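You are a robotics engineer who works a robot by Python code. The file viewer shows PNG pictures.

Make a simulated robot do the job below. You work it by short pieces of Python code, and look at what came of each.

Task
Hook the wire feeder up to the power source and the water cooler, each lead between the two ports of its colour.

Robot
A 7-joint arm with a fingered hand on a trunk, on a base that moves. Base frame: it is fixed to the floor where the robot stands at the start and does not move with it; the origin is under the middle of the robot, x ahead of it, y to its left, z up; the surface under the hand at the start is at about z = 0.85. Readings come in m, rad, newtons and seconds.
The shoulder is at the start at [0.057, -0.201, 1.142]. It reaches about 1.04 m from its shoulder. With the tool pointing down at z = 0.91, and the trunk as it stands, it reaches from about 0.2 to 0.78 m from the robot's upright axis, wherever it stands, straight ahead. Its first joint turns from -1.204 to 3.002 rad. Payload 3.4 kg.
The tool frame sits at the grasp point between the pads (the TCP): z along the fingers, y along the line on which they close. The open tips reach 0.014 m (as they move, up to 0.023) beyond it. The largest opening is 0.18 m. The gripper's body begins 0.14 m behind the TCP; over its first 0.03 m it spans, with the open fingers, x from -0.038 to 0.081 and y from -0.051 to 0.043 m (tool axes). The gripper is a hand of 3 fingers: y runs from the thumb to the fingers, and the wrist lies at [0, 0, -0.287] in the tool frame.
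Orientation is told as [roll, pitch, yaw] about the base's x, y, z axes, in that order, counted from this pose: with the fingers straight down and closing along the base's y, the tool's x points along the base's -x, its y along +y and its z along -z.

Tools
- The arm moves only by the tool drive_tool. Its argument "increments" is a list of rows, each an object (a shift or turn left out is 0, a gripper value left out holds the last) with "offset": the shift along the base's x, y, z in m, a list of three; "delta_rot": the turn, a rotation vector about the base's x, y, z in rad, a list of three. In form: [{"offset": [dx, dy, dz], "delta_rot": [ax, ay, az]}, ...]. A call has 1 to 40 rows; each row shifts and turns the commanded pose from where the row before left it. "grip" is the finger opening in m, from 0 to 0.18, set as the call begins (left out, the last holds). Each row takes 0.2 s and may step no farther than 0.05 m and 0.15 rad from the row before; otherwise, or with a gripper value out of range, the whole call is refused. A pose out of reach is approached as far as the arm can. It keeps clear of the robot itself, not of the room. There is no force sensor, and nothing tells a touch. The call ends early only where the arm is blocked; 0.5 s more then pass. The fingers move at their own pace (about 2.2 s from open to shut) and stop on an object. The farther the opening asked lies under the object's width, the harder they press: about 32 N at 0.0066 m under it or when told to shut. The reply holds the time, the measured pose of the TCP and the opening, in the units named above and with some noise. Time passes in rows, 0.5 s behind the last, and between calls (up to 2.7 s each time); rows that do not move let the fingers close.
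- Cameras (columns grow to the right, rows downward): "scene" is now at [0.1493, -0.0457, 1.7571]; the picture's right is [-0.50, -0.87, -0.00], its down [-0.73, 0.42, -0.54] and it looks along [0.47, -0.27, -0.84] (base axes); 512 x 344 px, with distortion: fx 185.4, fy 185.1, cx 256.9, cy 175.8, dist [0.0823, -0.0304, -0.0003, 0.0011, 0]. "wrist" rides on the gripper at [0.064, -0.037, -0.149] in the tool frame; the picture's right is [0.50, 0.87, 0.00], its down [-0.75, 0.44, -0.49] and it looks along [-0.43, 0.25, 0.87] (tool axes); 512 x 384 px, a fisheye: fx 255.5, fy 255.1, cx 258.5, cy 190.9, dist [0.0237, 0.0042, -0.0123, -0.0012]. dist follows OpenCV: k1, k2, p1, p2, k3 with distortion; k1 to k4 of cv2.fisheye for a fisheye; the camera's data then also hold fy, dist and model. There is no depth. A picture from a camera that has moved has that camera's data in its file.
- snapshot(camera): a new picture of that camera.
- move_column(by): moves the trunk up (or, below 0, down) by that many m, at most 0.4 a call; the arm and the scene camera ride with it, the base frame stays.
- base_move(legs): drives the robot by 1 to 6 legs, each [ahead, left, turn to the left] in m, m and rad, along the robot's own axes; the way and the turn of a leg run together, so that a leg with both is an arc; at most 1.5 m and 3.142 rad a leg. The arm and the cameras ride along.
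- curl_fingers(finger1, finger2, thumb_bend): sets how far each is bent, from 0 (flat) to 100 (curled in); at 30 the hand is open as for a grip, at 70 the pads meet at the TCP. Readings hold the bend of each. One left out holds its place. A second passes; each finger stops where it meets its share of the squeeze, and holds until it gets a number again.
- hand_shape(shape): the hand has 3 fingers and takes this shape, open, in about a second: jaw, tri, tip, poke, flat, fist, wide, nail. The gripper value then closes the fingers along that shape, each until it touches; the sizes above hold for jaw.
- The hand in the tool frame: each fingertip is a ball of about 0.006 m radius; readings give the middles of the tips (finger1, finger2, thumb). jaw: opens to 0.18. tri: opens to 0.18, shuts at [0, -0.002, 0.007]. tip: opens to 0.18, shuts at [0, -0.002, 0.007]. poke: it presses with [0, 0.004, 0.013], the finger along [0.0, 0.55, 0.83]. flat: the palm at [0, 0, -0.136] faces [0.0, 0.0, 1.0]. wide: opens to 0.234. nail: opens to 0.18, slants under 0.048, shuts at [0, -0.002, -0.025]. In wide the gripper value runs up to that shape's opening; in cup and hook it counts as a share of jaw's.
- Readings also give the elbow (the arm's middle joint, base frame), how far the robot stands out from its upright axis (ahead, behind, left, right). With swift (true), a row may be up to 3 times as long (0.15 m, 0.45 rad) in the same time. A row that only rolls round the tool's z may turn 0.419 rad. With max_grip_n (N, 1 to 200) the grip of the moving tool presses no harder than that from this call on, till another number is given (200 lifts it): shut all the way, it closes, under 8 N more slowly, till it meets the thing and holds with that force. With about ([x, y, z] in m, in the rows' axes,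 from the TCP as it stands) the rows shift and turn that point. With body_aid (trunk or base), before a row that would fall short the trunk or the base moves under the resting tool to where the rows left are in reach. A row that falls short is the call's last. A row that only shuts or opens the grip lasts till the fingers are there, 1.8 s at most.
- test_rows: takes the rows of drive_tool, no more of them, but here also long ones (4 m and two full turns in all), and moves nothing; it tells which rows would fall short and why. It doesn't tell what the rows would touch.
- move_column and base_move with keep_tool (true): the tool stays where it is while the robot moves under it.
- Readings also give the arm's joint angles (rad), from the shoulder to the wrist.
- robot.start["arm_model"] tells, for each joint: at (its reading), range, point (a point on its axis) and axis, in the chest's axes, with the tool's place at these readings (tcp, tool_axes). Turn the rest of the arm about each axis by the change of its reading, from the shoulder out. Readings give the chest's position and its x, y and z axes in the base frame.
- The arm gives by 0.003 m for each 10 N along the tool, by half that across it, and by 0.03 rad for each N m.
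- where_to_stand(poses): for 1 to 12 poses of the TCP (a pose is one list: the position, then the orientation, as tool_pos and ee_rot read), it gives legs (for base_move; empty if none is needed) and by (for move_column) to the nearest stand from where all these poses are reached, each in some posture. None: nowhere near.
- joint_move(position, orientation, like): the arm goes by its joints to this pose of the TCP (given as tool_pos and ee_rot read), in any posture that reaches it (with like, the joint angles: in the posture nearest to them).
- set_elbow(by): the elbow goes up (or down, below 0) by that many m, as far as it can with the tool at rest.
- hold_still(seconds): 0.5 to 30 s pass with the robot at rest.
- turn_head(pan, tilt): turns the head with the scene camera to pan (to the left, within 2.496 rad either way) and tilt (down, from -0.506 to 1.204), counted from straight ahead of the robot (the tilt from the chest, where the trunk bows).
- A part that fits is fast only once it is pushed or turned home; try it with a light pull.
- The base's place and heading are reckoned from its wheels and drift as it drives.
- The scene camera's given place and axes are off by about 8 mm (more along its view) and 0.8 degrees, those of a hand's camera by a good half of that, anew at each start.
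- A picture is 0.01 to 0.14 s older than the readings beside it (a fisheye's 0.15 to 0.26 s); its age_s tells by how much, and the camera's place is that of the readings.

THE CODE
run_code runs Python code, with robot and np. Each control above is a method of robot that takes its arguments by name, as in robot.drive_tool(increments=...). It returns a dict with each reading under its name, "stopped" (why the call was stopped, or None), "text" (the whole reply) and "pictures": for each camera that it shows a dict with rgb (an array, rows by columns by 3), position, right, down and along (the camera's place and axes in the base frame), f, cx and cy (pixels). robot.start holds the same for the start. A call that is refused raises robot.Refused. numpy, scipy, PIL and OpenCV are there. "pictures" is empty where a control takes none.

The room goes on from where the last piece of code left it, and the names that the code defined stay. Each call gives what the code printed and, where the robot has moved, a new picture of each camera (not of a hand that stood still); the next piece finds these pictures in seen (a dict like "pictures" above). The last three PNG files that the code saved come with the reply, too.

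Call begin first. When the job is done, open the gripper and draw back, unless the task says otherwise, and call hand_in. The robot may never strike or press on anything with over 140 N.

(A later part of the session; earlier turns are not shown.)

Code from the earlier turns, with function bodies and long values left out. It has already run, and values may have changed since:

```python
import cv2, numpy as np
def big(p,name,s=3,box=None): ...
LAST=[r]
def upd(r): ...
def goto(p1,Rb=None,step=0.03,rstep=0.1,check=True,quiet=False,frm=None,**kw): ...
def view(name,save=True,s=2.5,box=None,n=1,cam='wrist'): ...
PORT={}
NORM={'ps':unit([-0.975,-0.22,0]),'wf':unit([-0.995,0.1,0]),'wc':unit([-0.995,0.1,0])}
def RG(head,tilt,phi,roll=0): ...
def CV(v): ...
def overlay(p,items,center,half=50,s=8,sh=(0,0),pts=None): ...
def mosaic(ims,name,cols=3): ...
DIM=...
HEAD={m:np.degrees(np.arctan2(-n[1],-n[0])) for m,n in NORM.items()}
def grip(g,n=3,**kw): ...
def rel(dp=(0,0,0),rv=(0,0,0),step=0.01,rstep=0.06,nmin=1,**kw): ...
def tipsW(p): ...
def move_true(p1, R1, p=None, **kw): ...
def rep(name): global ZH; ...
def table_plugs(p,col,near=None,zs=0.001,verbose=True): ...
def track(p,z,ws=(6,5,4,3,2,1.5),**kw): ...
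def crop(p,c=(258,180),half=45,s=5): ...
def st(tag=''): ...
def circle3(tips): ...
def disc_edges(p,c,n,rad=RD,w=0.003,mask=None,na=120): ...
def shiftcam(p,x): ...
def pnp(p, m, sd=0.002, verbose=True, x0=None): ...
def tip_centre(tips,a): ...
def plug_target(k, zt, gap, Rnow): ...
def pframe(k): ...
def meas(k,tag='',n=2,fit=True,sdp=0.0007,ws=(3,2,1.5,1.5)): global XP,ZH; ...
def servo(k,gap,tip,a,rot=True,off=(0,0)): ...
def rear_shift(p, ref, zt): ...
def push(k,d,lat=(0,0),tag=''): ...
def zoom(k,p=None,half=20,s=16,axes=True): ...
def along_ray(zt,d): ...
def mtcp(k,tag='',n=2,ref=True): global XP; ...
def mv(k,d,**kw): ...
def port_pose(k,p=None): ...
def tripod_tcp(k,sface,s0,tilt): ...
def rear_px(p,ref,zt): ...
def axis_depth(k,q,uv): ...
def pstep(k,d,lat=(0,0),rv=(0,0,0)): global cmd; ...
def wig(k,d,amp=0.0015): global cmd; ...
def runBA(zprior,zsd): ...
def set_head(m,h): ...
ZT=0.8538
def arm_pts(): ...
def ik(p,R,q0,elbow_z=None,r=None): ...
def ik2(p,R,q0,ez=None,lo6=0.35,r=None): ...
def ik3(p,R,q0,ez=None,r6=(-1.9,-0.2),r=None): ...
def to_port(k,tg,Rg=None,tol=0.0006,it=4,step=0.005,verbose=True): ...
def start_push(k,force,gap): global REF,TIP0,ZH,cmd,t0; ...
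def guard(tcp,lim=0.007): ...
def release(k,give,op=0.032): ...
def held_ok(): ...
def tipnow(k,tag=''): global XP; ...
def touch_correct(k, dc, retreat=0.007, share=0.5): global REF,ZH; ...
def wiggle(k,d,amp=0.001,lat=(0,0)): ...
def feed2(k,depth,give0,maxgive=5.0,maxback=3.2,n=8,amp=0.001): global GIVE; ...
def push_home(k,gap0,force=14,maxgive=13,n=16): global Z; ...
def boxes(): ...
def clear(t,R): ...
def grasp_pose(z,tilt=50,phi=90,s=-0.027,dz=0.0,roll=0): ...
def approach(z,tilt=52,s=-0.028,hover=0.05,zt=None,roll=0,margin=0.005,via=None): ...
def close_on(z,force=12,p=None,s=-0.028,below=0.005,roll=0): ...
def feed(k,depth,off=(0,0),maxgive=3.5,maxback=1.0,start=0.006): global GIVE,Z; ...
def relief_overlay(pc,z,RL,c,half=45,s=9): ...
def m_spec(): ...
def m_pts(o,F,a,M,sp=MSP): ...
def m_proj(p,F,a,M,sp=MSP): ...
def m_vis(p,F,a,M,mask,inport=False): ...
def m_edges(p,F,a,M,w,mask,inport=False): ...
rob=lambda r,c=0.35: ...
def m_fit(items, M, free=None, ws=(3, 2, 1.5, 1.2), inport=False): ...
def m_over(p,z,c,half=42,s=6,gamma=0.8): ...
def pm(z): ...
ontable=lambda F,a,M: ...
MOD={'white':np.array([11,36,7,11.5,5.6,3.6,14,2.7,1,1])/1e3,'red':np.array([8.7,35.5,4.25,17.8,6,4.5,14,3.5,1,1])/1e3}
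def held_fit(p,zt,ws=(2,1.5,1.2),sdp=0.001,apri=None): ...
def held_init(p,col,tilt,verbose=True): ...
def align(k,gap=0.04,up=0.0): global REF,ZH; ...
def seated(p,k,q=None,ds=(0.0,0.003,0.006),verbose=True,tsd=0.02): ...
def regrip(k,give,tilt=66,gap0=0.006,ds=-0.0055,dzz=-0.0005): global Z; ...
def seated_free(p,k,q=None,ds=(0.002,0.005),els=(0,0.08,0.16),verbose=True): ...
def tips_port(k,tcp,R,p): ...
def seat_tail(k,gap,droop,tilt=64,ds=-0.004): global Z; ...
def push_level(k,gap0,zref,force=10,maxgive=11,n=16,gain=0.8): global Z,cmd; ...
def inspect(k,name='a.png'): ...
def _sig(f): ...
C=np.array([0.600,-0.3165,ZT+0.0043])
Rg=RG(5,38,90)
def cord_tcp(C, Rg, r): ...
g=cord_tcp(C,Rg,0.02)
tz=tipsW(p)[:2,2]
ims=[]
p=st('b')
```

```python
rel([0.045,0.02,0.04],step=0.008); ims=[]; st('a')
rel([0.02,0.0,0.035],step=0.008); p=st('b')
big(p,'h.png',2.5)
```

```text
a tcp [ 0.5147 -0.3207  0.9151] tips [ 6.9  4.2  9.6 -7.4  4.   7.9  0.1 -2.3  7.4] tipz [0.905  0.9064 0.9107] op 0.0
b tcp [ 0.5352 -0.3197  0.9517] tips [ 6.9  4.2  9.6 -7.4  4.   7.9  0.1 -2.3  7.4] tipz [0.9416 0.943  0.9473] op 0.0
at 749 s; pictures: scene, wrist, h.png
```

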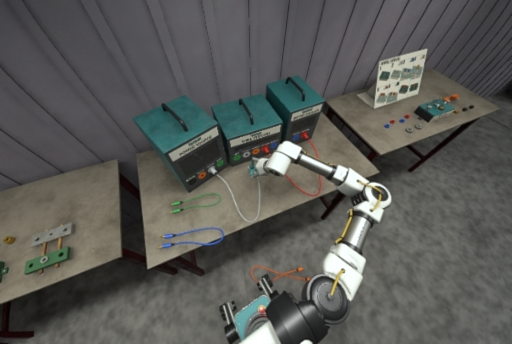

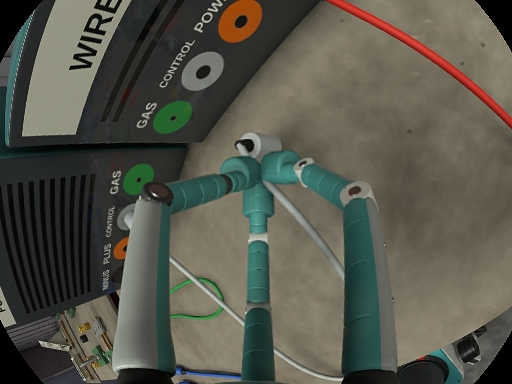

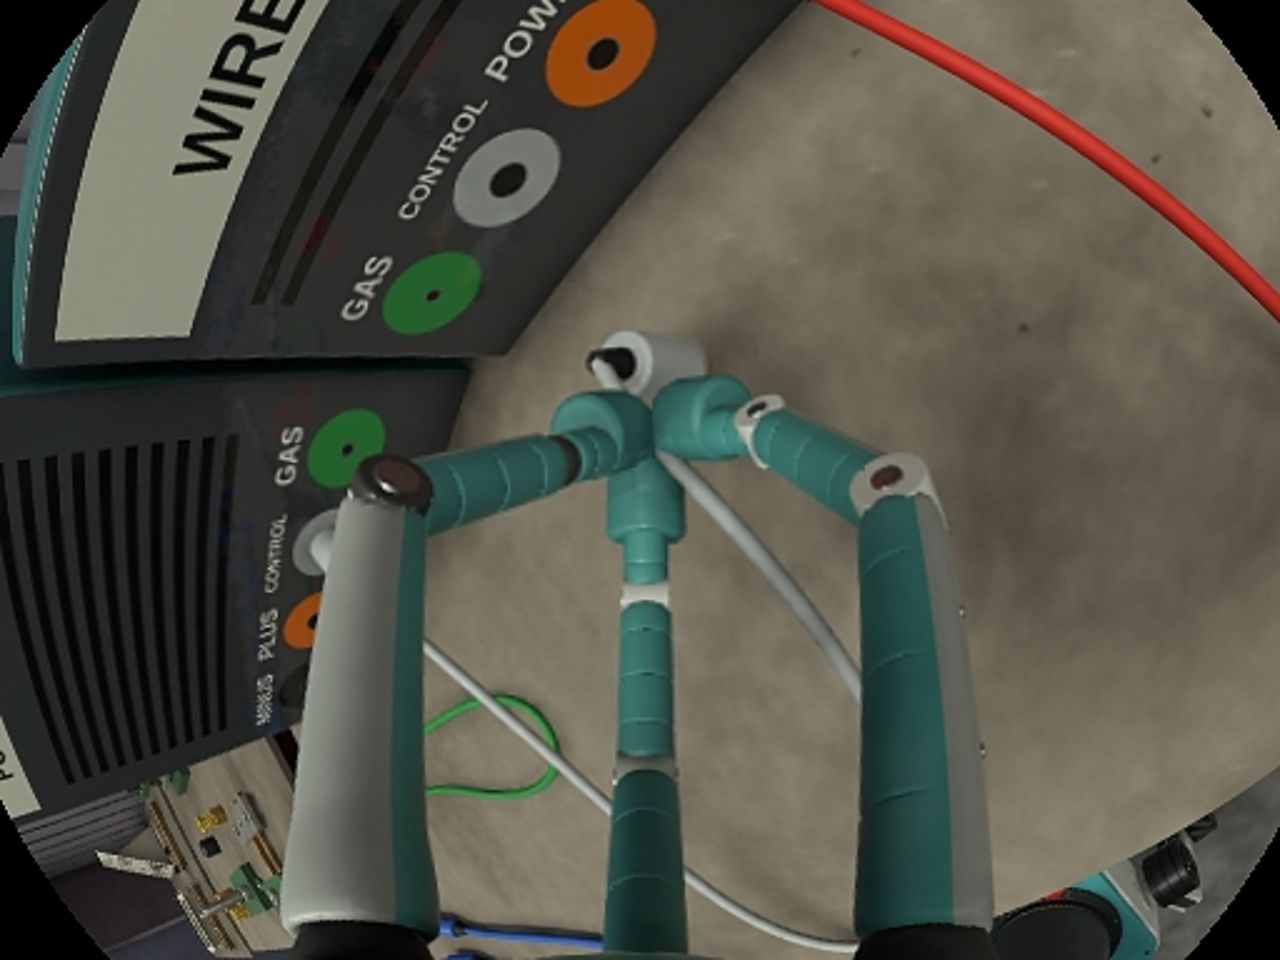

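```python
rel([0.0,0,-0.020],step=0.005); ims=[]; st('a')
rel([-0.025,0,-0.012],step=0.005); st('b')
rel([-0.025,0,-0.018],step=0.005); st('c')
rel([-0.02,0,-0.026],step=0.005); st('d')
rel([-0.008,0,-0.004],step=0.004); p=st('e')
mosaic(ims,'a.png'); big(p,'h.png',2.5)
```

```text
a tcp [ 0.5347 -0.3217  0.9315] tips [ 6.9  4.2  9.6 -7.4  4.   7.9  0.1 -2.3  7.4] tipz [0.9214 0.9228 0.9271] op 0.0
b tcp [ 0.5106 -0.3214  0.9189] tips [ 6.9  4.2  9.6 -7.4  4.   7.9  0.1 -2.3  7.4] tipz [0.9087 0.9102 0.9145] op 0.0
c tcp [ 0.4848 -0.3216  0.9005] tips [ 6.9  4.2  9.6 -7.4  4.   7.9  0.1 -2.3  7.4] tipz [0.8904 0.8919 0.8961] op 0.0
d tcp [ 0.4654 -0.3206  0.8739] tips [ 6.9  4.2  9.6 -7.4  4.   7.9  0.1 -2.3  7.4] tipz [0.8637 0.8652 0.8695] op 0.0
e tcp [ 0.4556 -0.3201  0.8703] tips [ 6.9  4.2  9.6 -7.4  4.   7.9  0.1 -2.3  7.4] tipz [0.8602 0.8616 0.8659] op 0.0
at 763 s; pictures: scene, wrist, a.png, h.png
```

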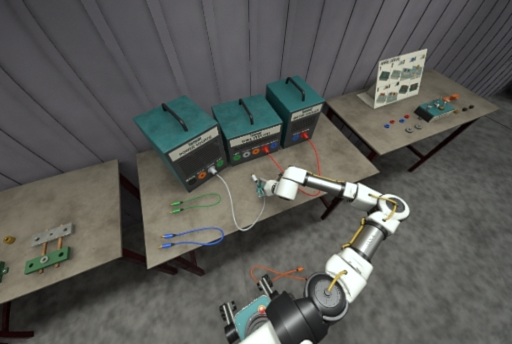

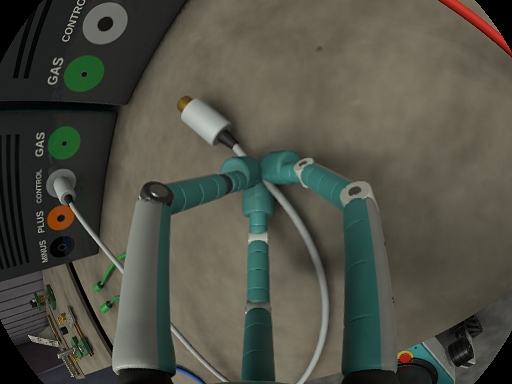

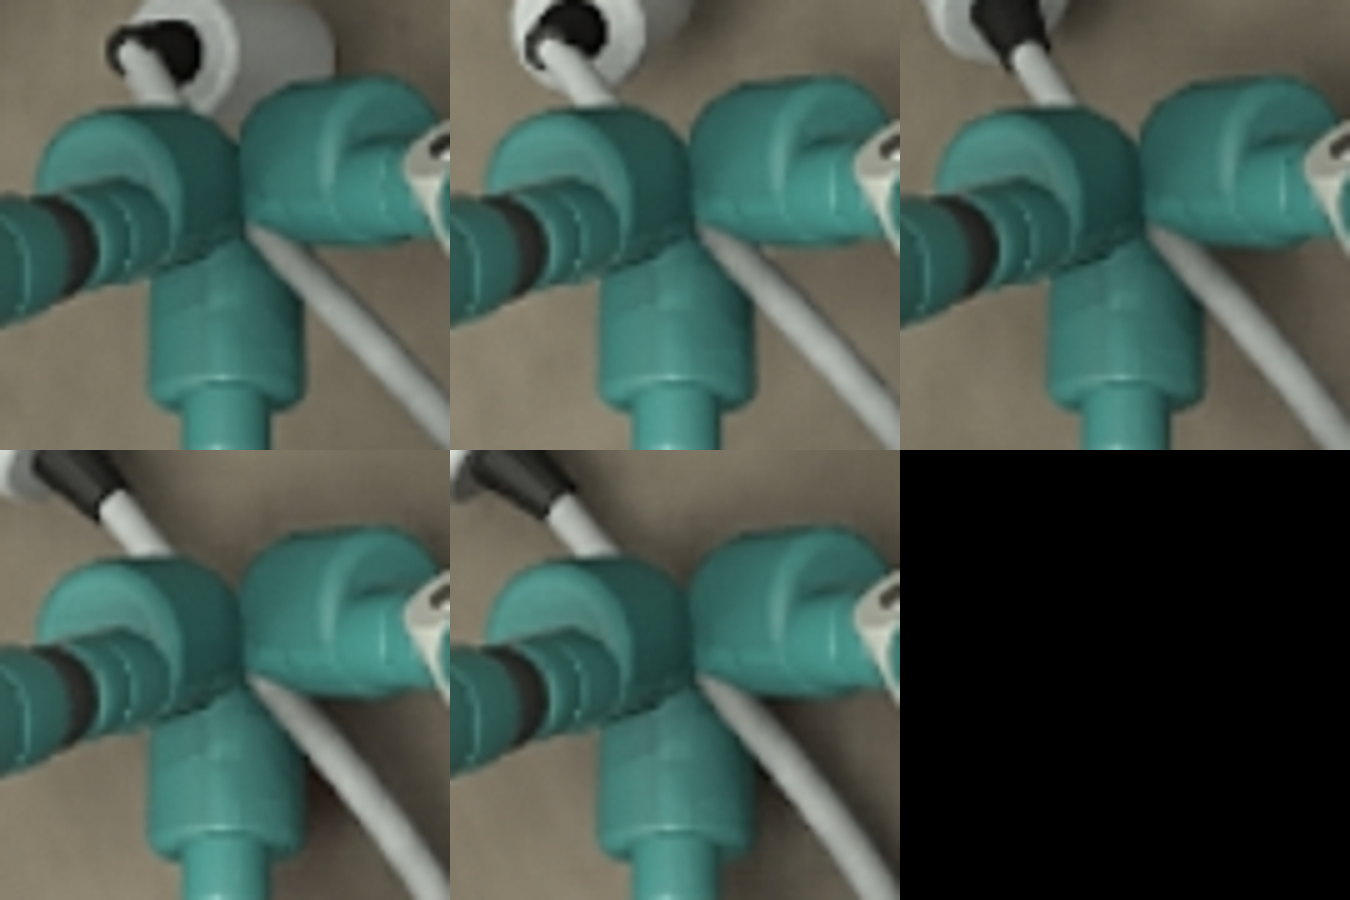

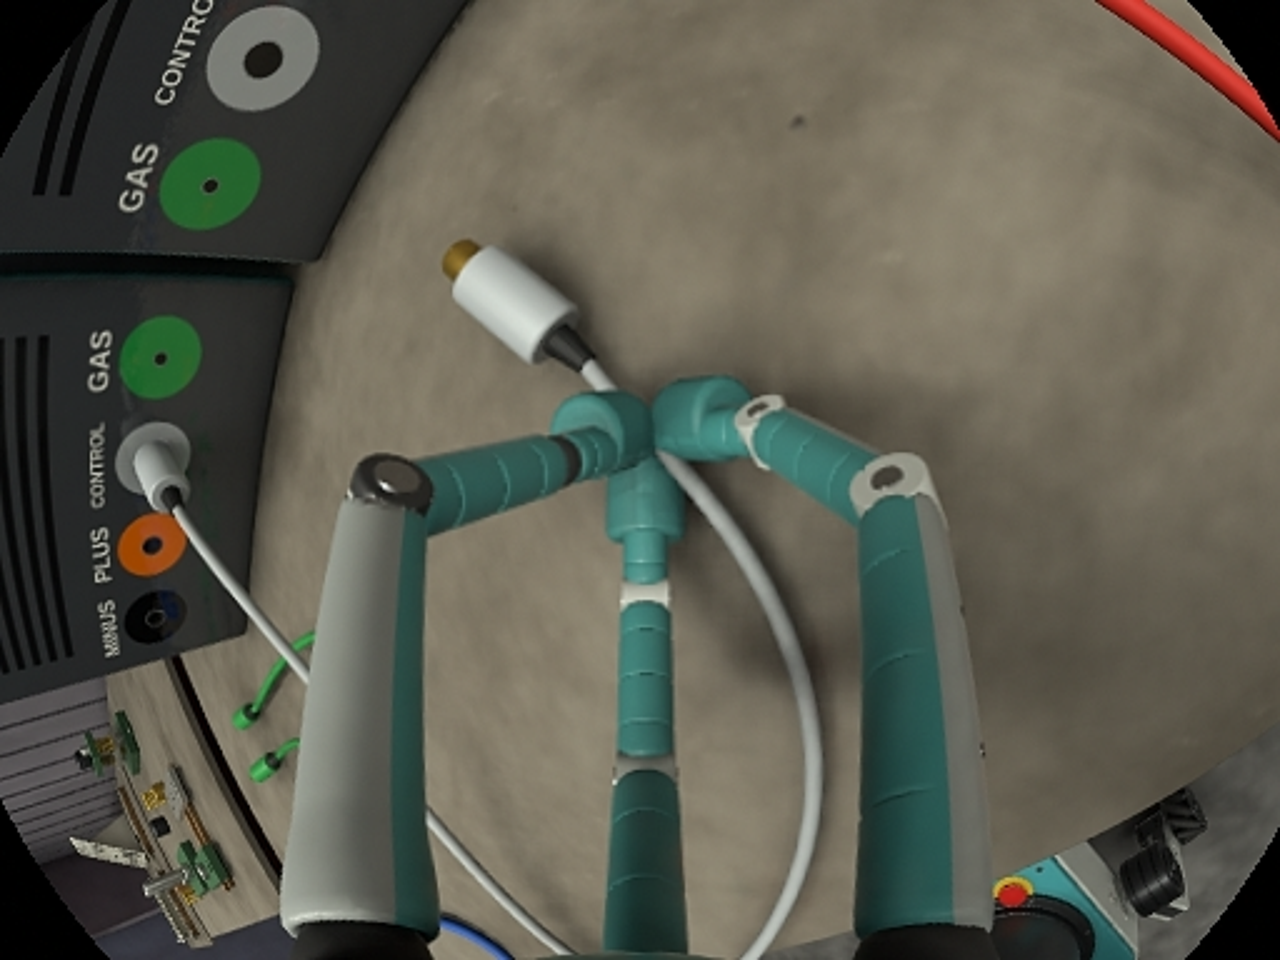

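```python
rel([0,0,0.002]); grip(0.02,max_grip_n=8); rel([0,0,0.05],step=0.008); grip(0.04)
p=view('w4',True,n=2); zs=table_plugs(p,'white',zs=0.0003)
```

```text
white F=[ 0.5444 -0.3653  0.8649] head=1.5 elev=-2.9 D=[10.95 35.52  6.76 12.38] rms=0.35 n=50 sd=[0.27 0.12 0.29],[0.4 0.8]
at 768 s; pictures: scene, wrist, w4.png
```

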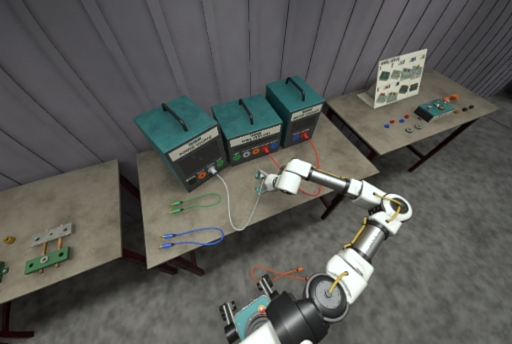

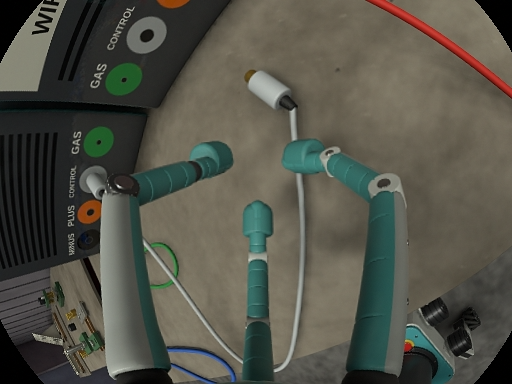

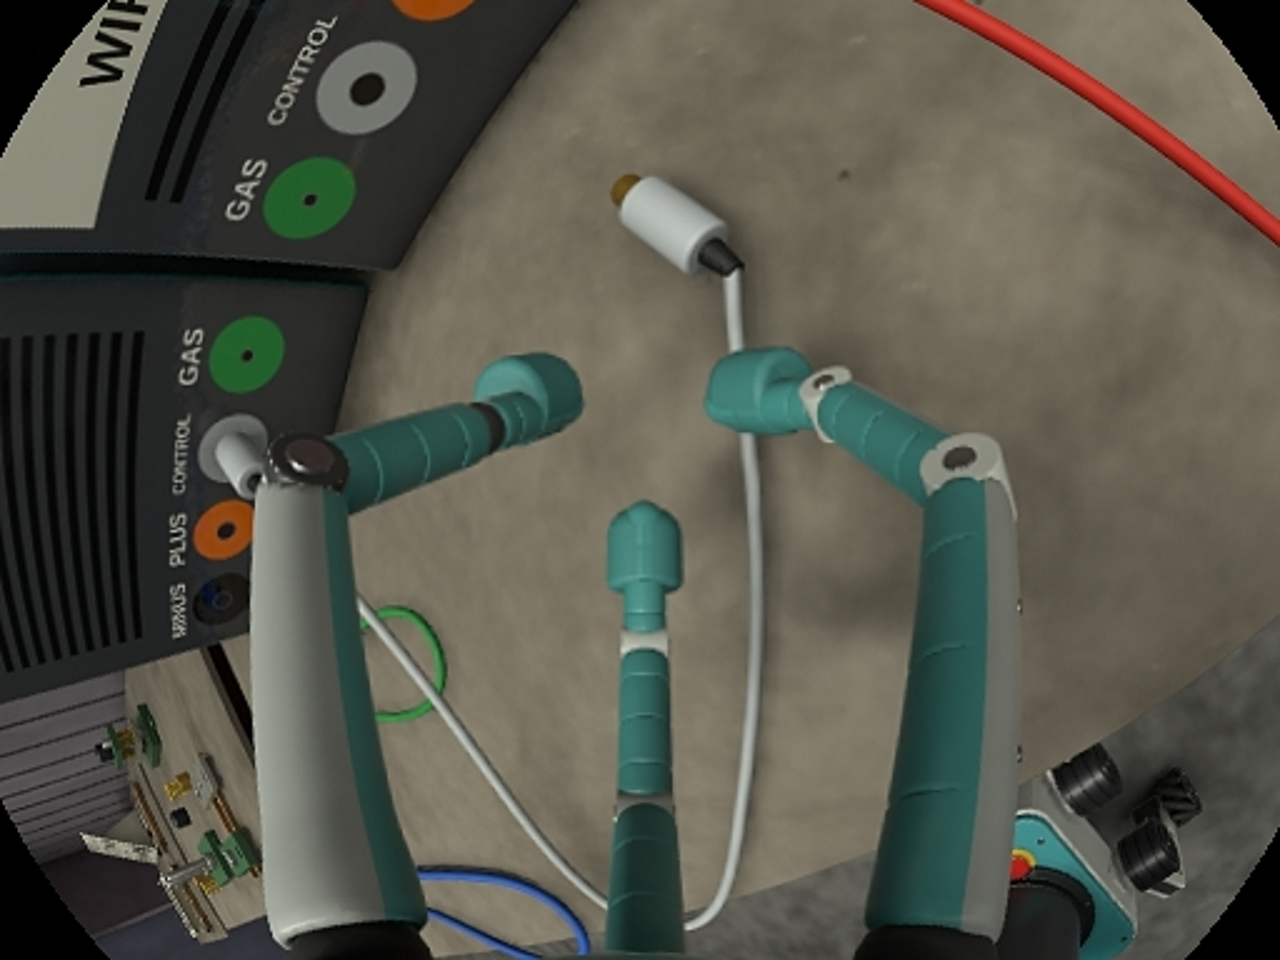

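```python
K='wf_white'
upd(robot.hold_still(seconds=1.5))
p=view('w4',False,n=2); zs=table_plugs(p,'white',zs=0.0003); z=zs[0]
p,z=approach(z,tilt=52,s=-0.027)
mosaic([overlay(CV(p),[z],(258,178),45,6)],'a.png')
```

```text
white F=[ 0.5445 -0.3653  0.8649] head=1.5 elev=-2.9 D=[10.95 35.52  6.76 12.38] rms=0.36 n=50 sd=[0.28 0.12 0.29],[0.4 0.9]
clearance (np.float64(0.024), ('table', 5)) (np.float64(0.074), ('table', 5))
hover F=[ 0.5429 -0.3656  0.8646] head=3.4 elev=-2.7 D=[10.95 35.52  6.76 12.38] rms=0.31 n=38 sd=[0.26 0.19 0.28],[0.5 0.8]
down  F=[ 0.542  -0.3666  0.8647] head=2.6 elev=-1.5 D=[10.95 35.52  6.76 12.38] rms=0.34 n=31 sd=[0.35 0.21 0.29],[0.7 1. ]
[-25.4 -19.1   1.6 -26.9  20.6   0.7  -6.1   0.6  26.8] [0.8669 0.866  0.8916] [1.367, 1.464, -1.353, 2.026, -2.25, 0.742, 0.791]
at 777 s; pictures: scene, wrist, a.png
```

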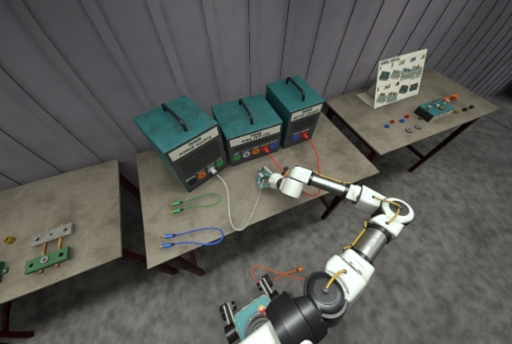

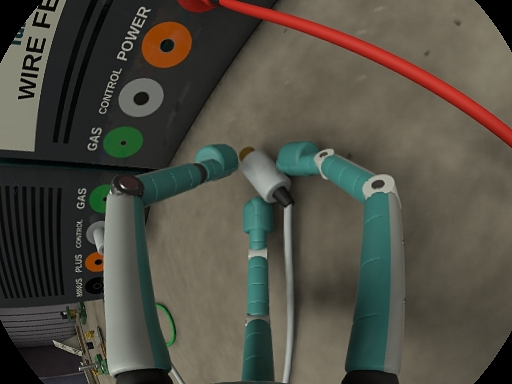

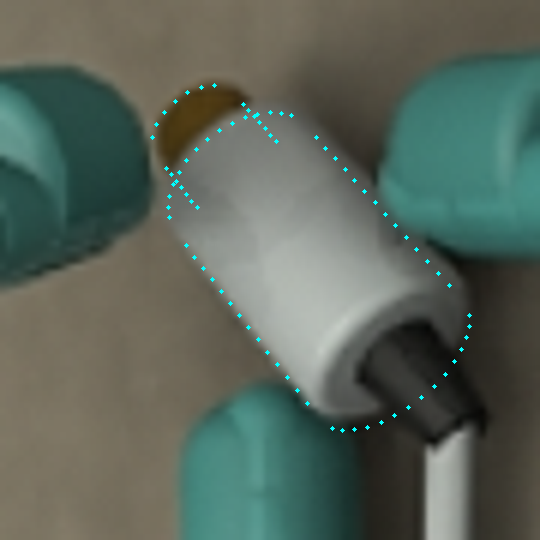

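```python
ims=[]; close_on(z,s=-0.027)
if held_ok():
    rel([0,0,0.07]); st('up')
    if held_ok():
        goto(PORT[K]+NORM['wf']*0.10+[0,0,0.03],RG(HEAD['wf'],53,90),step=0.012,rstep=0.04)
        p=view('h',False,n=4); z,ZH=held_init(p,'white',53); ims.append(m_over(CV(p),z,(258,178),45,5))
mosaic(ims,'a.png')
```

```text
low tcp [ 0.5173 -0.3681  0.8723] tips [ 18.2  10.    7.2 -17.8  10.1   6.5   0.4 -20.1   7.1] tipz [0.86   0.8604 0.8838] op 0.0276
shut tcp [ 0.5173 -0.368   0.8724] tips [ 15.8   7.    7.9 -16.    8.4   7.   -0.3 -12.7   6.3] tipz [0.862  0.8615 0.8785] op 0.0202
lift tcp [ 0.518  -0.3665  0.88  ] tips [ 14.6   9.1   8.1 -15.8   9.7   6.9  -0.7 -10.1   6. ] tipz [0.8678 0.8681 0.8842] op 0.018
up tcp [ 0.5174 -0.3676  0.9491] tips [ 14.6   9.1   8.1 -15.2   9.8   7.1  -0.7 -10.1   6. ] tipz [0.9369 0.937  0.9533] op 0.0186
at [ 0.5616 -0.3319  0.9564] err mm [0.7 1.9 1.9] rot err [-0.005  0.001  0.007] q [1.513, 1.264, -1.265, 2.019, -2.299, 1.121, 0.969]
   -0.087 51 0.22 [ 0.0009 -0.0064  0.0298] [ 0.0185 -0.525   0.8509]
   -0.087 51 0.22 [ 0.0009 -0.0064  0.0298] [ 0.0185 -0.525   0.8509]
   -0.085 52 0.23 [ 0.0008 -0.0063  0.0302] [ 0.0207 -0.5275  0.8493]
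   -0.085 52 0.23 [ 0.0008 -0.0064  0.0302] [ 0.0207 -0.5275  0.8493]
at 789 s; pictures: scene, wrist, a.png
```

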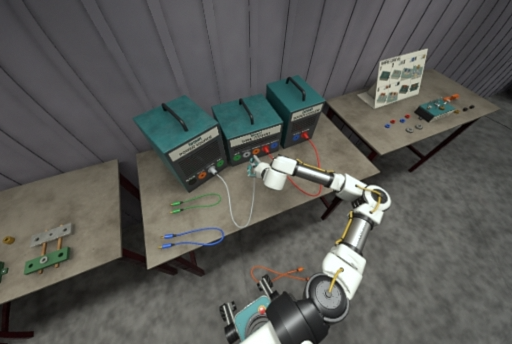

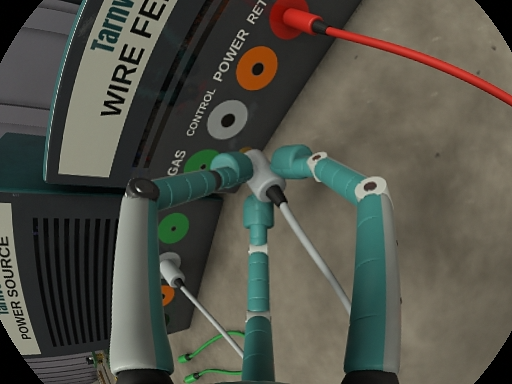

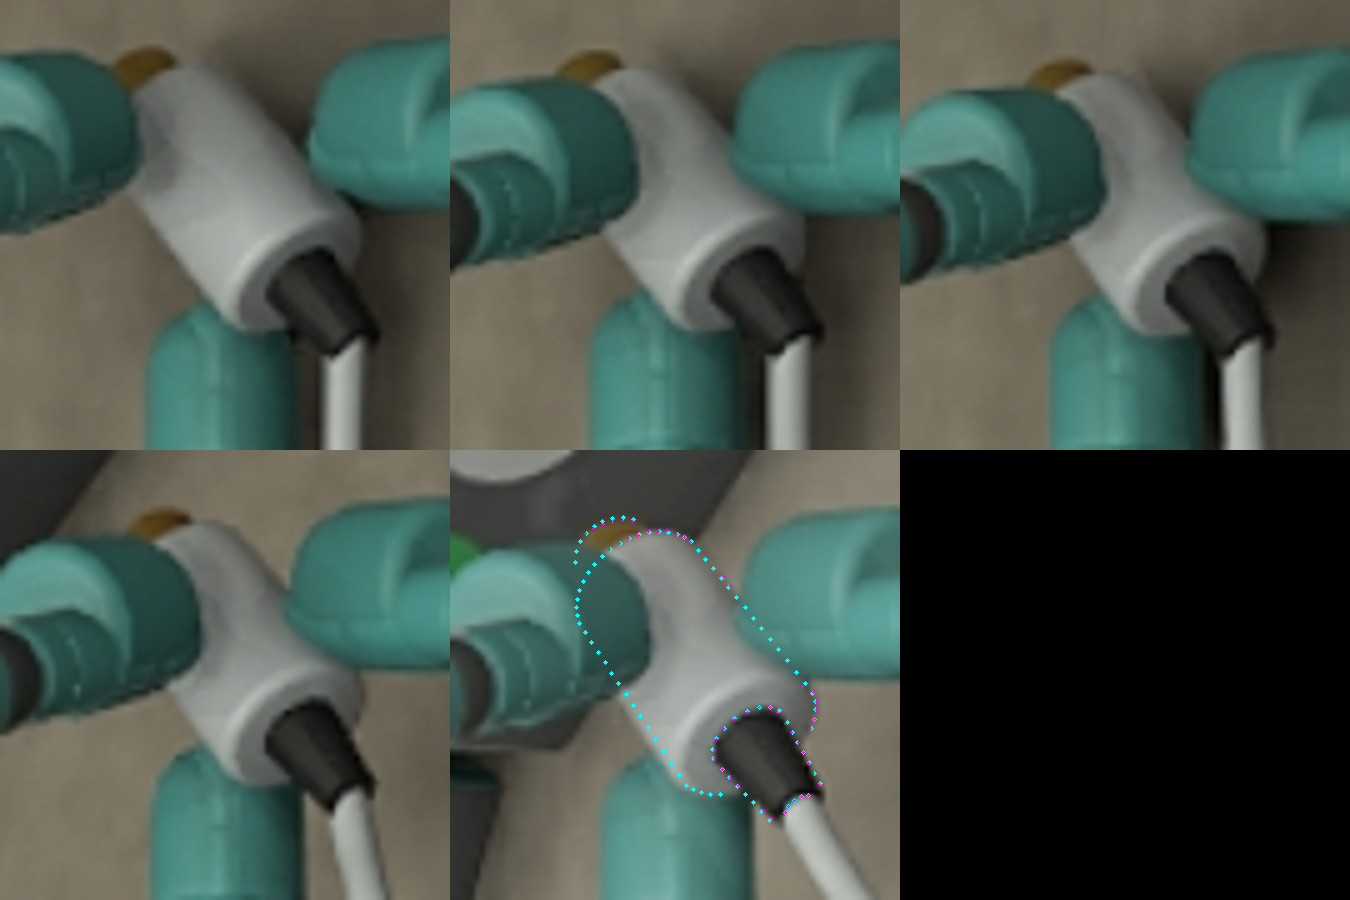

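```python
Z=[align(K,0.045)]
dep=feed(K,0.0065)
mosaic(Z,'a.png',4)
```

```text
align tip [-61.4   0.3  17.4] yaw -0.6 el -5.3 [ 0.0009 -0.0064  0.0298] [ 0.0181 -0.5254  0.8507] rms 0.23 n 52
again [ 0.0009 -0.0064  0.0298] [ 0.0176 -0.5179  0.8553] tip [ 0.0012 -0.0128  0.0404] was [ 0.0011 -0.0129  0.0403] rms 0.20 n 52 [1.442, 1.269, -1.285, 2.037, -2.473, 1.025, 1.065]
a tip [-46.1  -0.2   1.4] yaw -0.0 el -0.1 back 0.0 across 0.0 m0.99 | tips [ 15   9   8 -15  10   7   0 -11   6]
g tip [-10.8  -0.3  -1.3] yaw -0.1 el -0.1 back 0.0 across 0.0 m0.99 | tips [ 15   9   8 -15  10   7   0 -11   6]
g tip [-7.9 -0.6 -0.9] yaw -0.0 el -0.1 back 0.0 across 0.0 m0.99 | tips [ 15   9   8 -15  10   7   0 -11   6]
g tip [-6.3 -0.7 -0.5] yaw -0.1 el -0.0 back 0.0 across 0.0 m0.99 | tips [ 15   9   8 -15  10   7   0 -11   6]
0 tip [-4.9  0.4 -0. ] yaw -0.1 el -0.1 back -0.2 across 0.1 m0.98 | tips [ 15   8   8 -15  10   7   0 -11   6]
        depth -4.7 give 0.1
1 tip [-3.2  0.4  0.3] yaw -0.1 el -0.1 back -0.2 across 0.1 m0.98 | tips [ 15   8   8 -15  10   7   0 -11   6]
        depth -3.1 give -0.0
2 tip [-2.1  0.9 -0.1] yaw -0.1 el -0.1 back -0.2 across 0.1 m0.99 | tips [ 15   8   8 -15  10   7   0 -11   6]
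        depth -2.0 give 0.4
3 tip [-1.   0.2  0.1] yaw -0.1 el -0.1 back 0.0 across 0.0 m0.99 | tips [ 15   9   8 -15  10   7   0 -10   5]
        depth -1.0 give 0.7
4 tip [-0.7  0.3 -0. ] yaw -0.1 el -0.1 back 0.3 across 0.1 m0.98 | tips [ 15   9   8 -15  10   7   0 -10   5]
        depth -1.0 give 2.0
5 tip [-0.5  0.3  0. ] yaw -0.1 el -0.2 back 0.6 across 0.1 m0.98 | tips [ 15   9   8 -15  10   7   0 -10   5]
        depth -1.0 give 3.2
6 tip [0.1 0.1 0.9] yaw 0.0 el -0.3 back 1.1 across 0.9 m0.98 | tips [ 15   9   8 -16  10   7   0 -10   5]
        depth -1.0 give 4.1
at 805 s; pictures: scene, wrist, a.png
```

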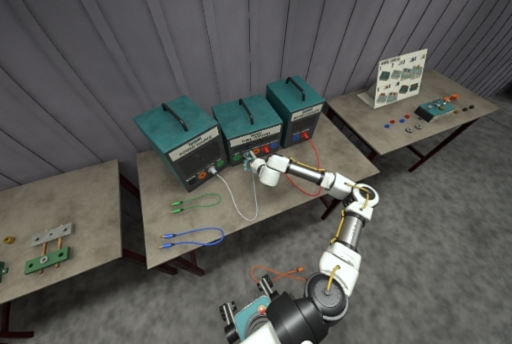

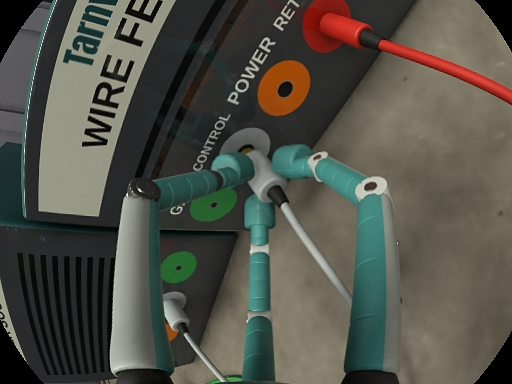

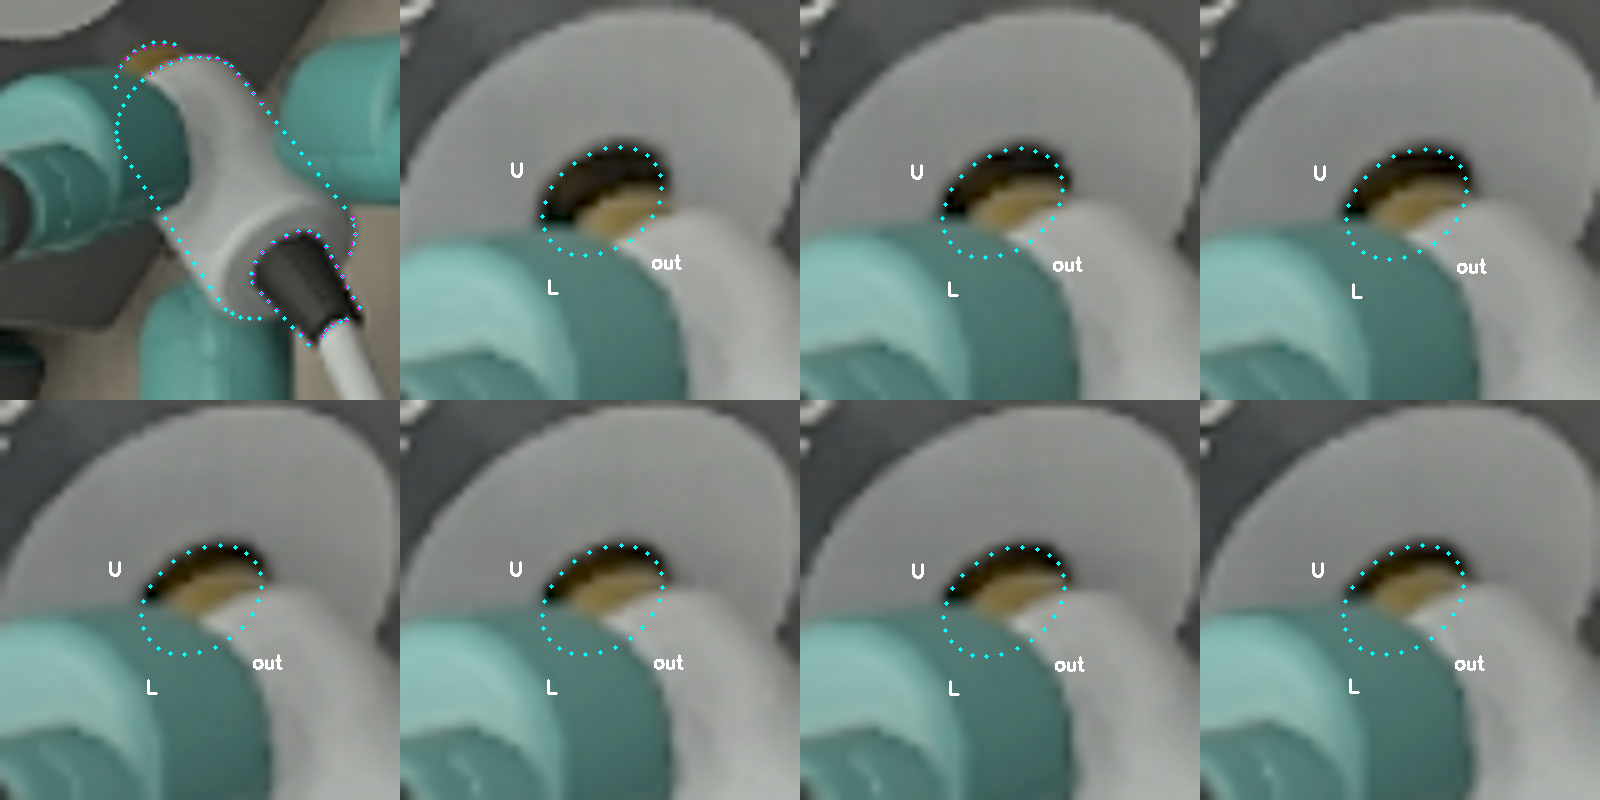

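```python
touch_correct(K,-0.002,retreat=0.008,share=0.5)
Z=[]
dep=feed(K,0.0065,off=(-0.0003,0.0))
mosaic(Z,'a.png',4)
```

```text
ret tip [-4.1 -0.5  0.4] yaw -0.1 el -0.1 back -0.1 across 0.7 m0.98 | tips [ 15   9   8 -15  10   7   0 -10   5]
cor tip [-2.1  0.5 -1.3] yaw 0.7 el -1.3 back 0.0 across 0.0 m1.00 | tips [ 15   9   8 -15  10   7   0 -10   5]
a tip [-6.6  0.8  0.7] yaw 0.0 el -0.2 back 0.0 across 0.0 m1.00 | tips [ 15   9   8 -15  10   7   0 -10   5]
g tip [-5.8 -1.4 -1.3] yaw 0.0 el -0.2 back 0.0 across 0.0 m1.00 | tips [ 15   9   8 -15  10   7   0 -10   5]
g tip [-6.1  0.  -0.5] yaw 0.0 el -0.2 back 0.0 across 0.0 m1.00 | tips [ 15   9   8 -15  10   7   0 -10   5]
0 tip [-4.5 -0.1 -0.2] yaw 0.0 el -0.2 back 0.0 across 0.0 m1.00 | tips [ 15   9   8 -15  10   7   0 -10   5]
        depth -4.5 give -0.2
1 tip [-3.3 -1.2  0.2] yaw 0.0 el -0.2 back 0.0 across 0.0 m1.00 | tips [ 15   9   8 -15  10   7   0 -10   5]
        depth -3.3 give 0.1
2 tip [-1.3 -0.3  0.6] yaw 0.0 el -0.2 back 0.0 across 0.0 m1.00 | tips [ 15   9   8 -15  10   7   0 -10   5]
        depth -1.3 give -0.4
3 tip [-0.5 -0.  -0.1] yaw 0.0 el -0.2 back 0.0 across 0.0 m1.00 | tips [ 15   9   8 -15  10   7   0 -10   5]
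        depth -0.5 give 0.4
4 tip [ 1.2 -0.1  0.2] yaw 0.0 el -0.2 back 0.0 across 0.0 m1.00 | tips [ 15   9   8 -15  10   7   0 -10   5]
        depth 1.2 give 0.2
5 tip [ 2.4 -0.6 -0. ] yaw -0.0 el -0.1 back 0.3 across 0.1 m0.99 | tips [ 15   9   8 -15  10   7   0 -10   5]
        depth 2.1 give 0.5
6 tip [ 3.4 -0.2 -0.4] yaw -0.1 el -0.1 back 0.9 across 0.2 m0.98 | tips [ 15   9   8 -15  10   7   0 -10   5]
        depth 2.4 give 1.0
7 tip [ 4.3 -0.6 -0.6] yaw -0.0 el -0.2 back 1.0 across 0.4 m0.98 | tips [ 15   9   8 -15  10   7   0 -10   5]
        depth 3.3 give 1.6
at 818 s; pictures: scene, wrist, a.png
```

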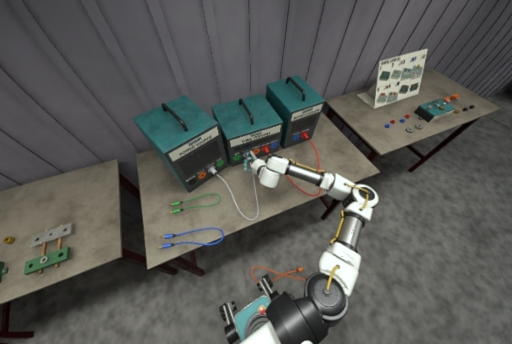

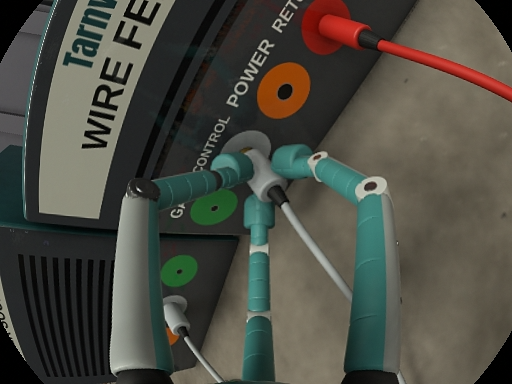

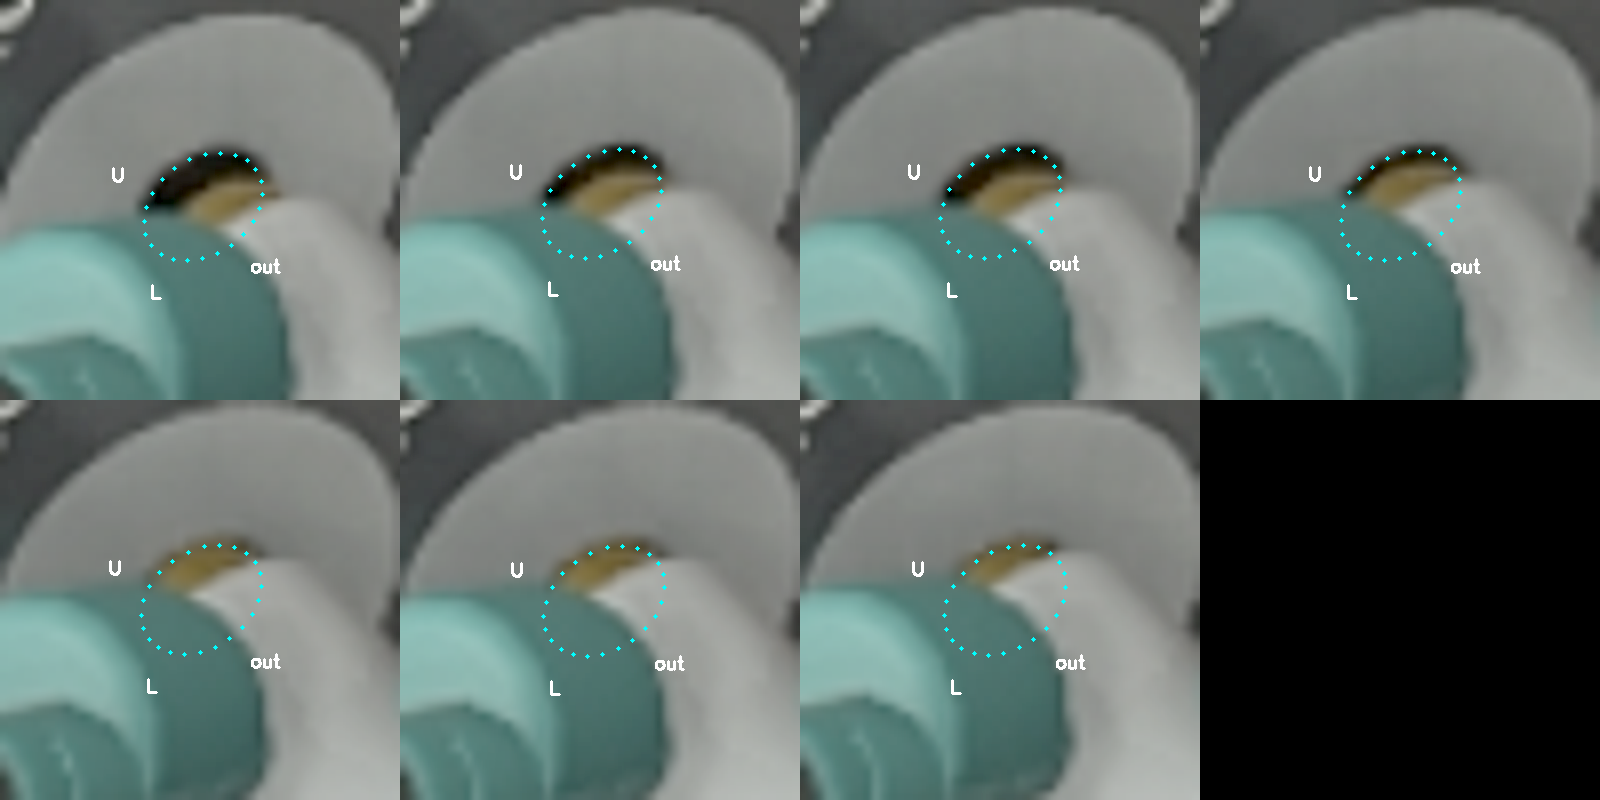

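```python
dep=feed2(K,0.0075,GIVE,maxgive=5.0,maxback=2.8,n=6)
p=view('_i',False,n=3); z,q=seated_free(p,K,ds=(0.004,0.007),els=(0,0.05))
mosaic([zoom(K,s=8,half=25),m_over(q,z,(255,170),40,5)],'a.png',4)
```

```text
s tip [ 4.3 -0.5 -0.6] yaw -0.0 el -0.2 back 1.0 across 0.4 m0.98 | tips [ 15   9   8 -15  10   7   0 -10   5]
0 tip [ 6.7 -0.5 -0.5] yaw 0.0 el -0.2 back 1.0 across 0.4 m0.98 | tips [ 15   9   8 -15  10   7   0 -10   5]
        depth 5.6 give 0.7
1 tip [ 7.3 -0.4 -0.2] yaw -0.0 el -0.3 back 1.0 across 0.4 m0.99 | tips [ 15   9   8 -15  10   7   0 -10   5]
        depth 6.3 give 1.6
2 tip [ 7.8 -0.3 -0.2] yaw 0.0 el -0.3 back 1.5 across 0.3 m0.99 | tips [ 15   9   8 -15  10   7   0 -10   5]
        depth 6.3 give 2.5
3 tip [ 8.9  0.  -0.2] yaw 0.1 el -0.4 back 2.4 across 0.4 m0.98 | tips [ 15  10   7 -15  10   7   0  -9   6]
        depth 6.5 give 2.9
4 tip [ 9.8 -0.1  0.1] yaw -0.0 el -0.4 back 3.2 across 0.4 m0.98 | tips [ 15  10   7 -15  11   7   0  -9   6]
        depth 6.6 give 3.6
wf_white front face [-5.09 -0.84 -0.09] rear [-40.49   0.77  -2.5 ] rms 0.21 39
at 833 s; pictures: scene, wrist, a.png
```

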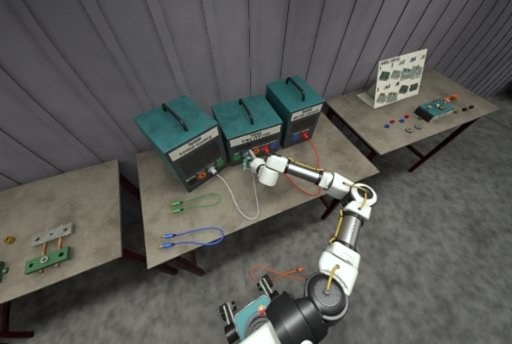

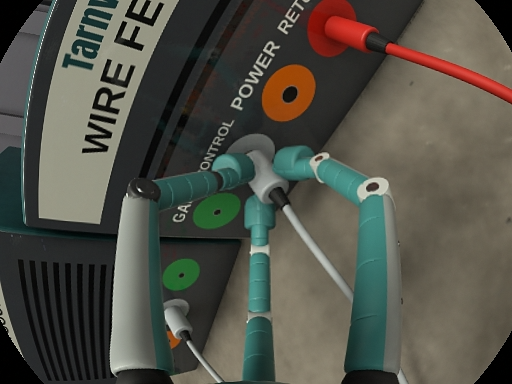

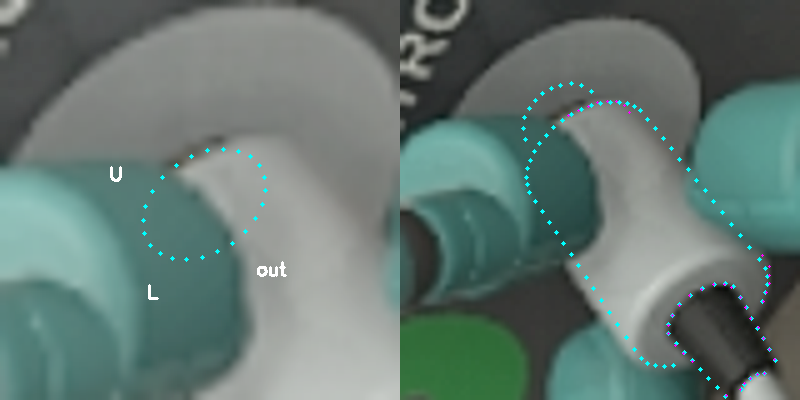

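```python
mv(K,[-max(GIVE-1.5,0)/1000,0,0],step=0.003)
grip(2*DIM['white'][0]+0.016,max_grip_n=8)
mv(K,[-0.004,0,0.0],step=0.003)
p=view('_i',False,n=3); z,q=seated_free(p,K,ds=(0.004,0.007),els=(0,0.08,0.16))
B=pframe(K); rear=B@(z['F']-z['a']*MOD['white'][1]-PORT[K]); gap=-(B@(z['F']-PORT[K]))[0]
Z0=m_over(q,z,(255,170),40,5); print(gap,rear,z['n'],z['rms'])
mosaic([Z0],'a.png')
```

```text
wf_white front face [-5.36  0.44  0.88] rear [-40.75   0.86  -2.06] rms 0.28 66
0.005356683089296123 [-0.0407  0.0009 -0.0021] 66 0.2828005800925855
at 836 s; pictures: scene, wrist, a.png
```

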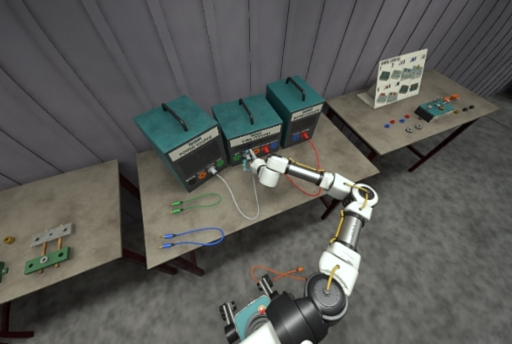

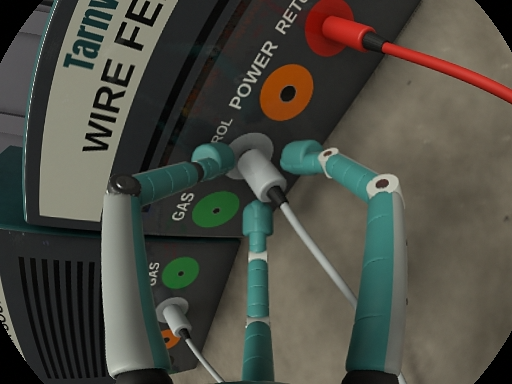

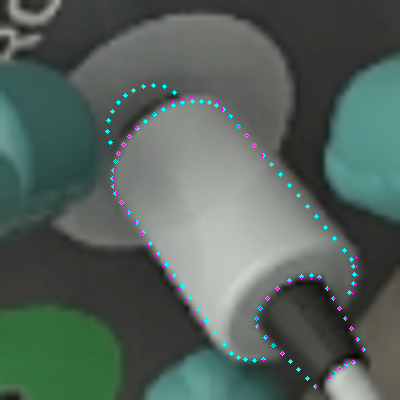

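```python
z=seat_tail(K,gap=0.005,droop=0.003,tilt=64)
print(LAST[0]['joint angles'])
mosaic(Z,'a.png')
```

```text
to_port [-50.8   0.   -0.4] -> [-50.9  -0.2  -0.3]
closed [-47.3  -7.8  -7.3 -46.8   8.   -8.4 -37.    0.3  16.2]
wf_white front face [-2.9   0.97  0.04] rear [-38.18   2.19  -3.92] rms 0.28 42
[1.361, 1.213, -1.267, 1.974, -2.655, 0.96, 1.168]
at 843 s; pictures: scene, wrist, a.png
```

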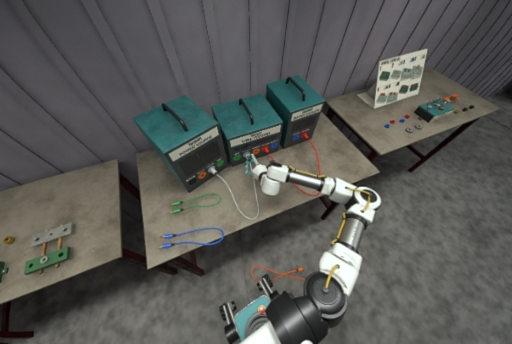

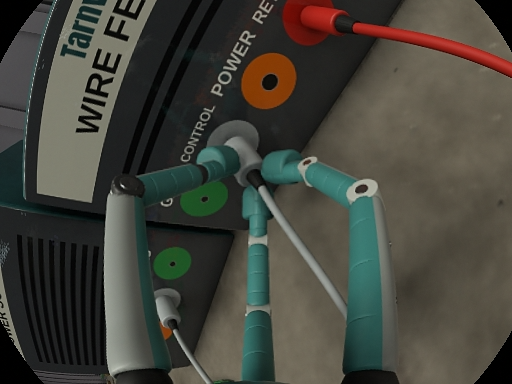

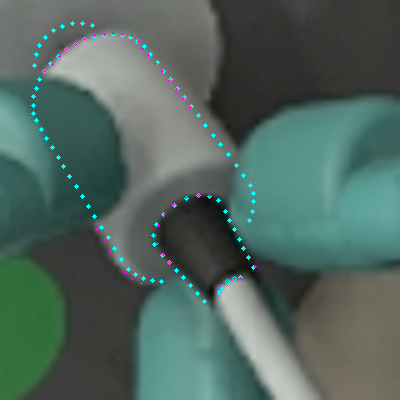

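```python
mv(K,[0,0,0.001])
give,gap=push_level(K,0.005,(0.0163-0.0068)/2)
mosaic(Z,'a.png',4)
```

```text
cmd   0.0 tcp [-51.3   0.   -0.1] give  -0.0 gap  4.86 side  0.0 | tips [  8   4   7  -8   5   8   0 -20   6]
        tips in port [-47.3  -7.8  -6.9 -46.8   8.   -8.  -36.6  -0.1  15.1] err [ 0.1 -0.9]
cmd   2.0 tcp [-51.    0.    0.8] give   1.6 gap  4.89 side  0.2 | tips [  8   5   7  -8   5   7   0 -19   6]
        tips in port [-47.1  -8.1  -7.1 -47.    7.8  -7.2 -37.1   0.3  15.3] err [-0.1 -0.7]
cmd   4.0 tcp [-50.4   0.1   1.2] give   3.0 gap  4.88 side  0.2 | tips [  8   7   8  -8   7   6   0 -17   6]
        tips in port [-46.7  -8.4  -8.6 -48.2   7.7  -7.8 -37.5   0.2  14.3] err [-0.3 -1.7]
cmd   6.0 tcp [-49.8   0.1   1.9] give   4.5 gap  5.02 side  0.3 | tips [  8   7   8  -8   7   6   0 -16   6]
        tips in port [-46.1  -8.4  -7.9 -47.6   7.7  -7.1 -37.2   0.2  13.9] err [-0.3 -1.5]
cmd   8.0 tcp [-48.9   0.4   2.4] give   5.6 gap  4.74 side  0.5 | tips [  8   8   7  -8   9   7   0 -17   5]
        tips in port [-46.   -7.5  -8.3 -46.9   8.7  -8.2 -36.9   0.8  15.9] err [ 0.6 -0.9]
cmd  10.0 tcp [-47.5   0.1   3.9] give   6.1 gap  2.13 side  0.8 | tips [  7   8   7  -9   8   6   0 -16   5]
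        tips in port [-44.5  -7.2  -6.2 -45.4   8.7  -6.2 -36.2   0.4  16.1] err [0.8 0.2]
GUARD
at 852 s; pictures: scene, wrist, a.png
```

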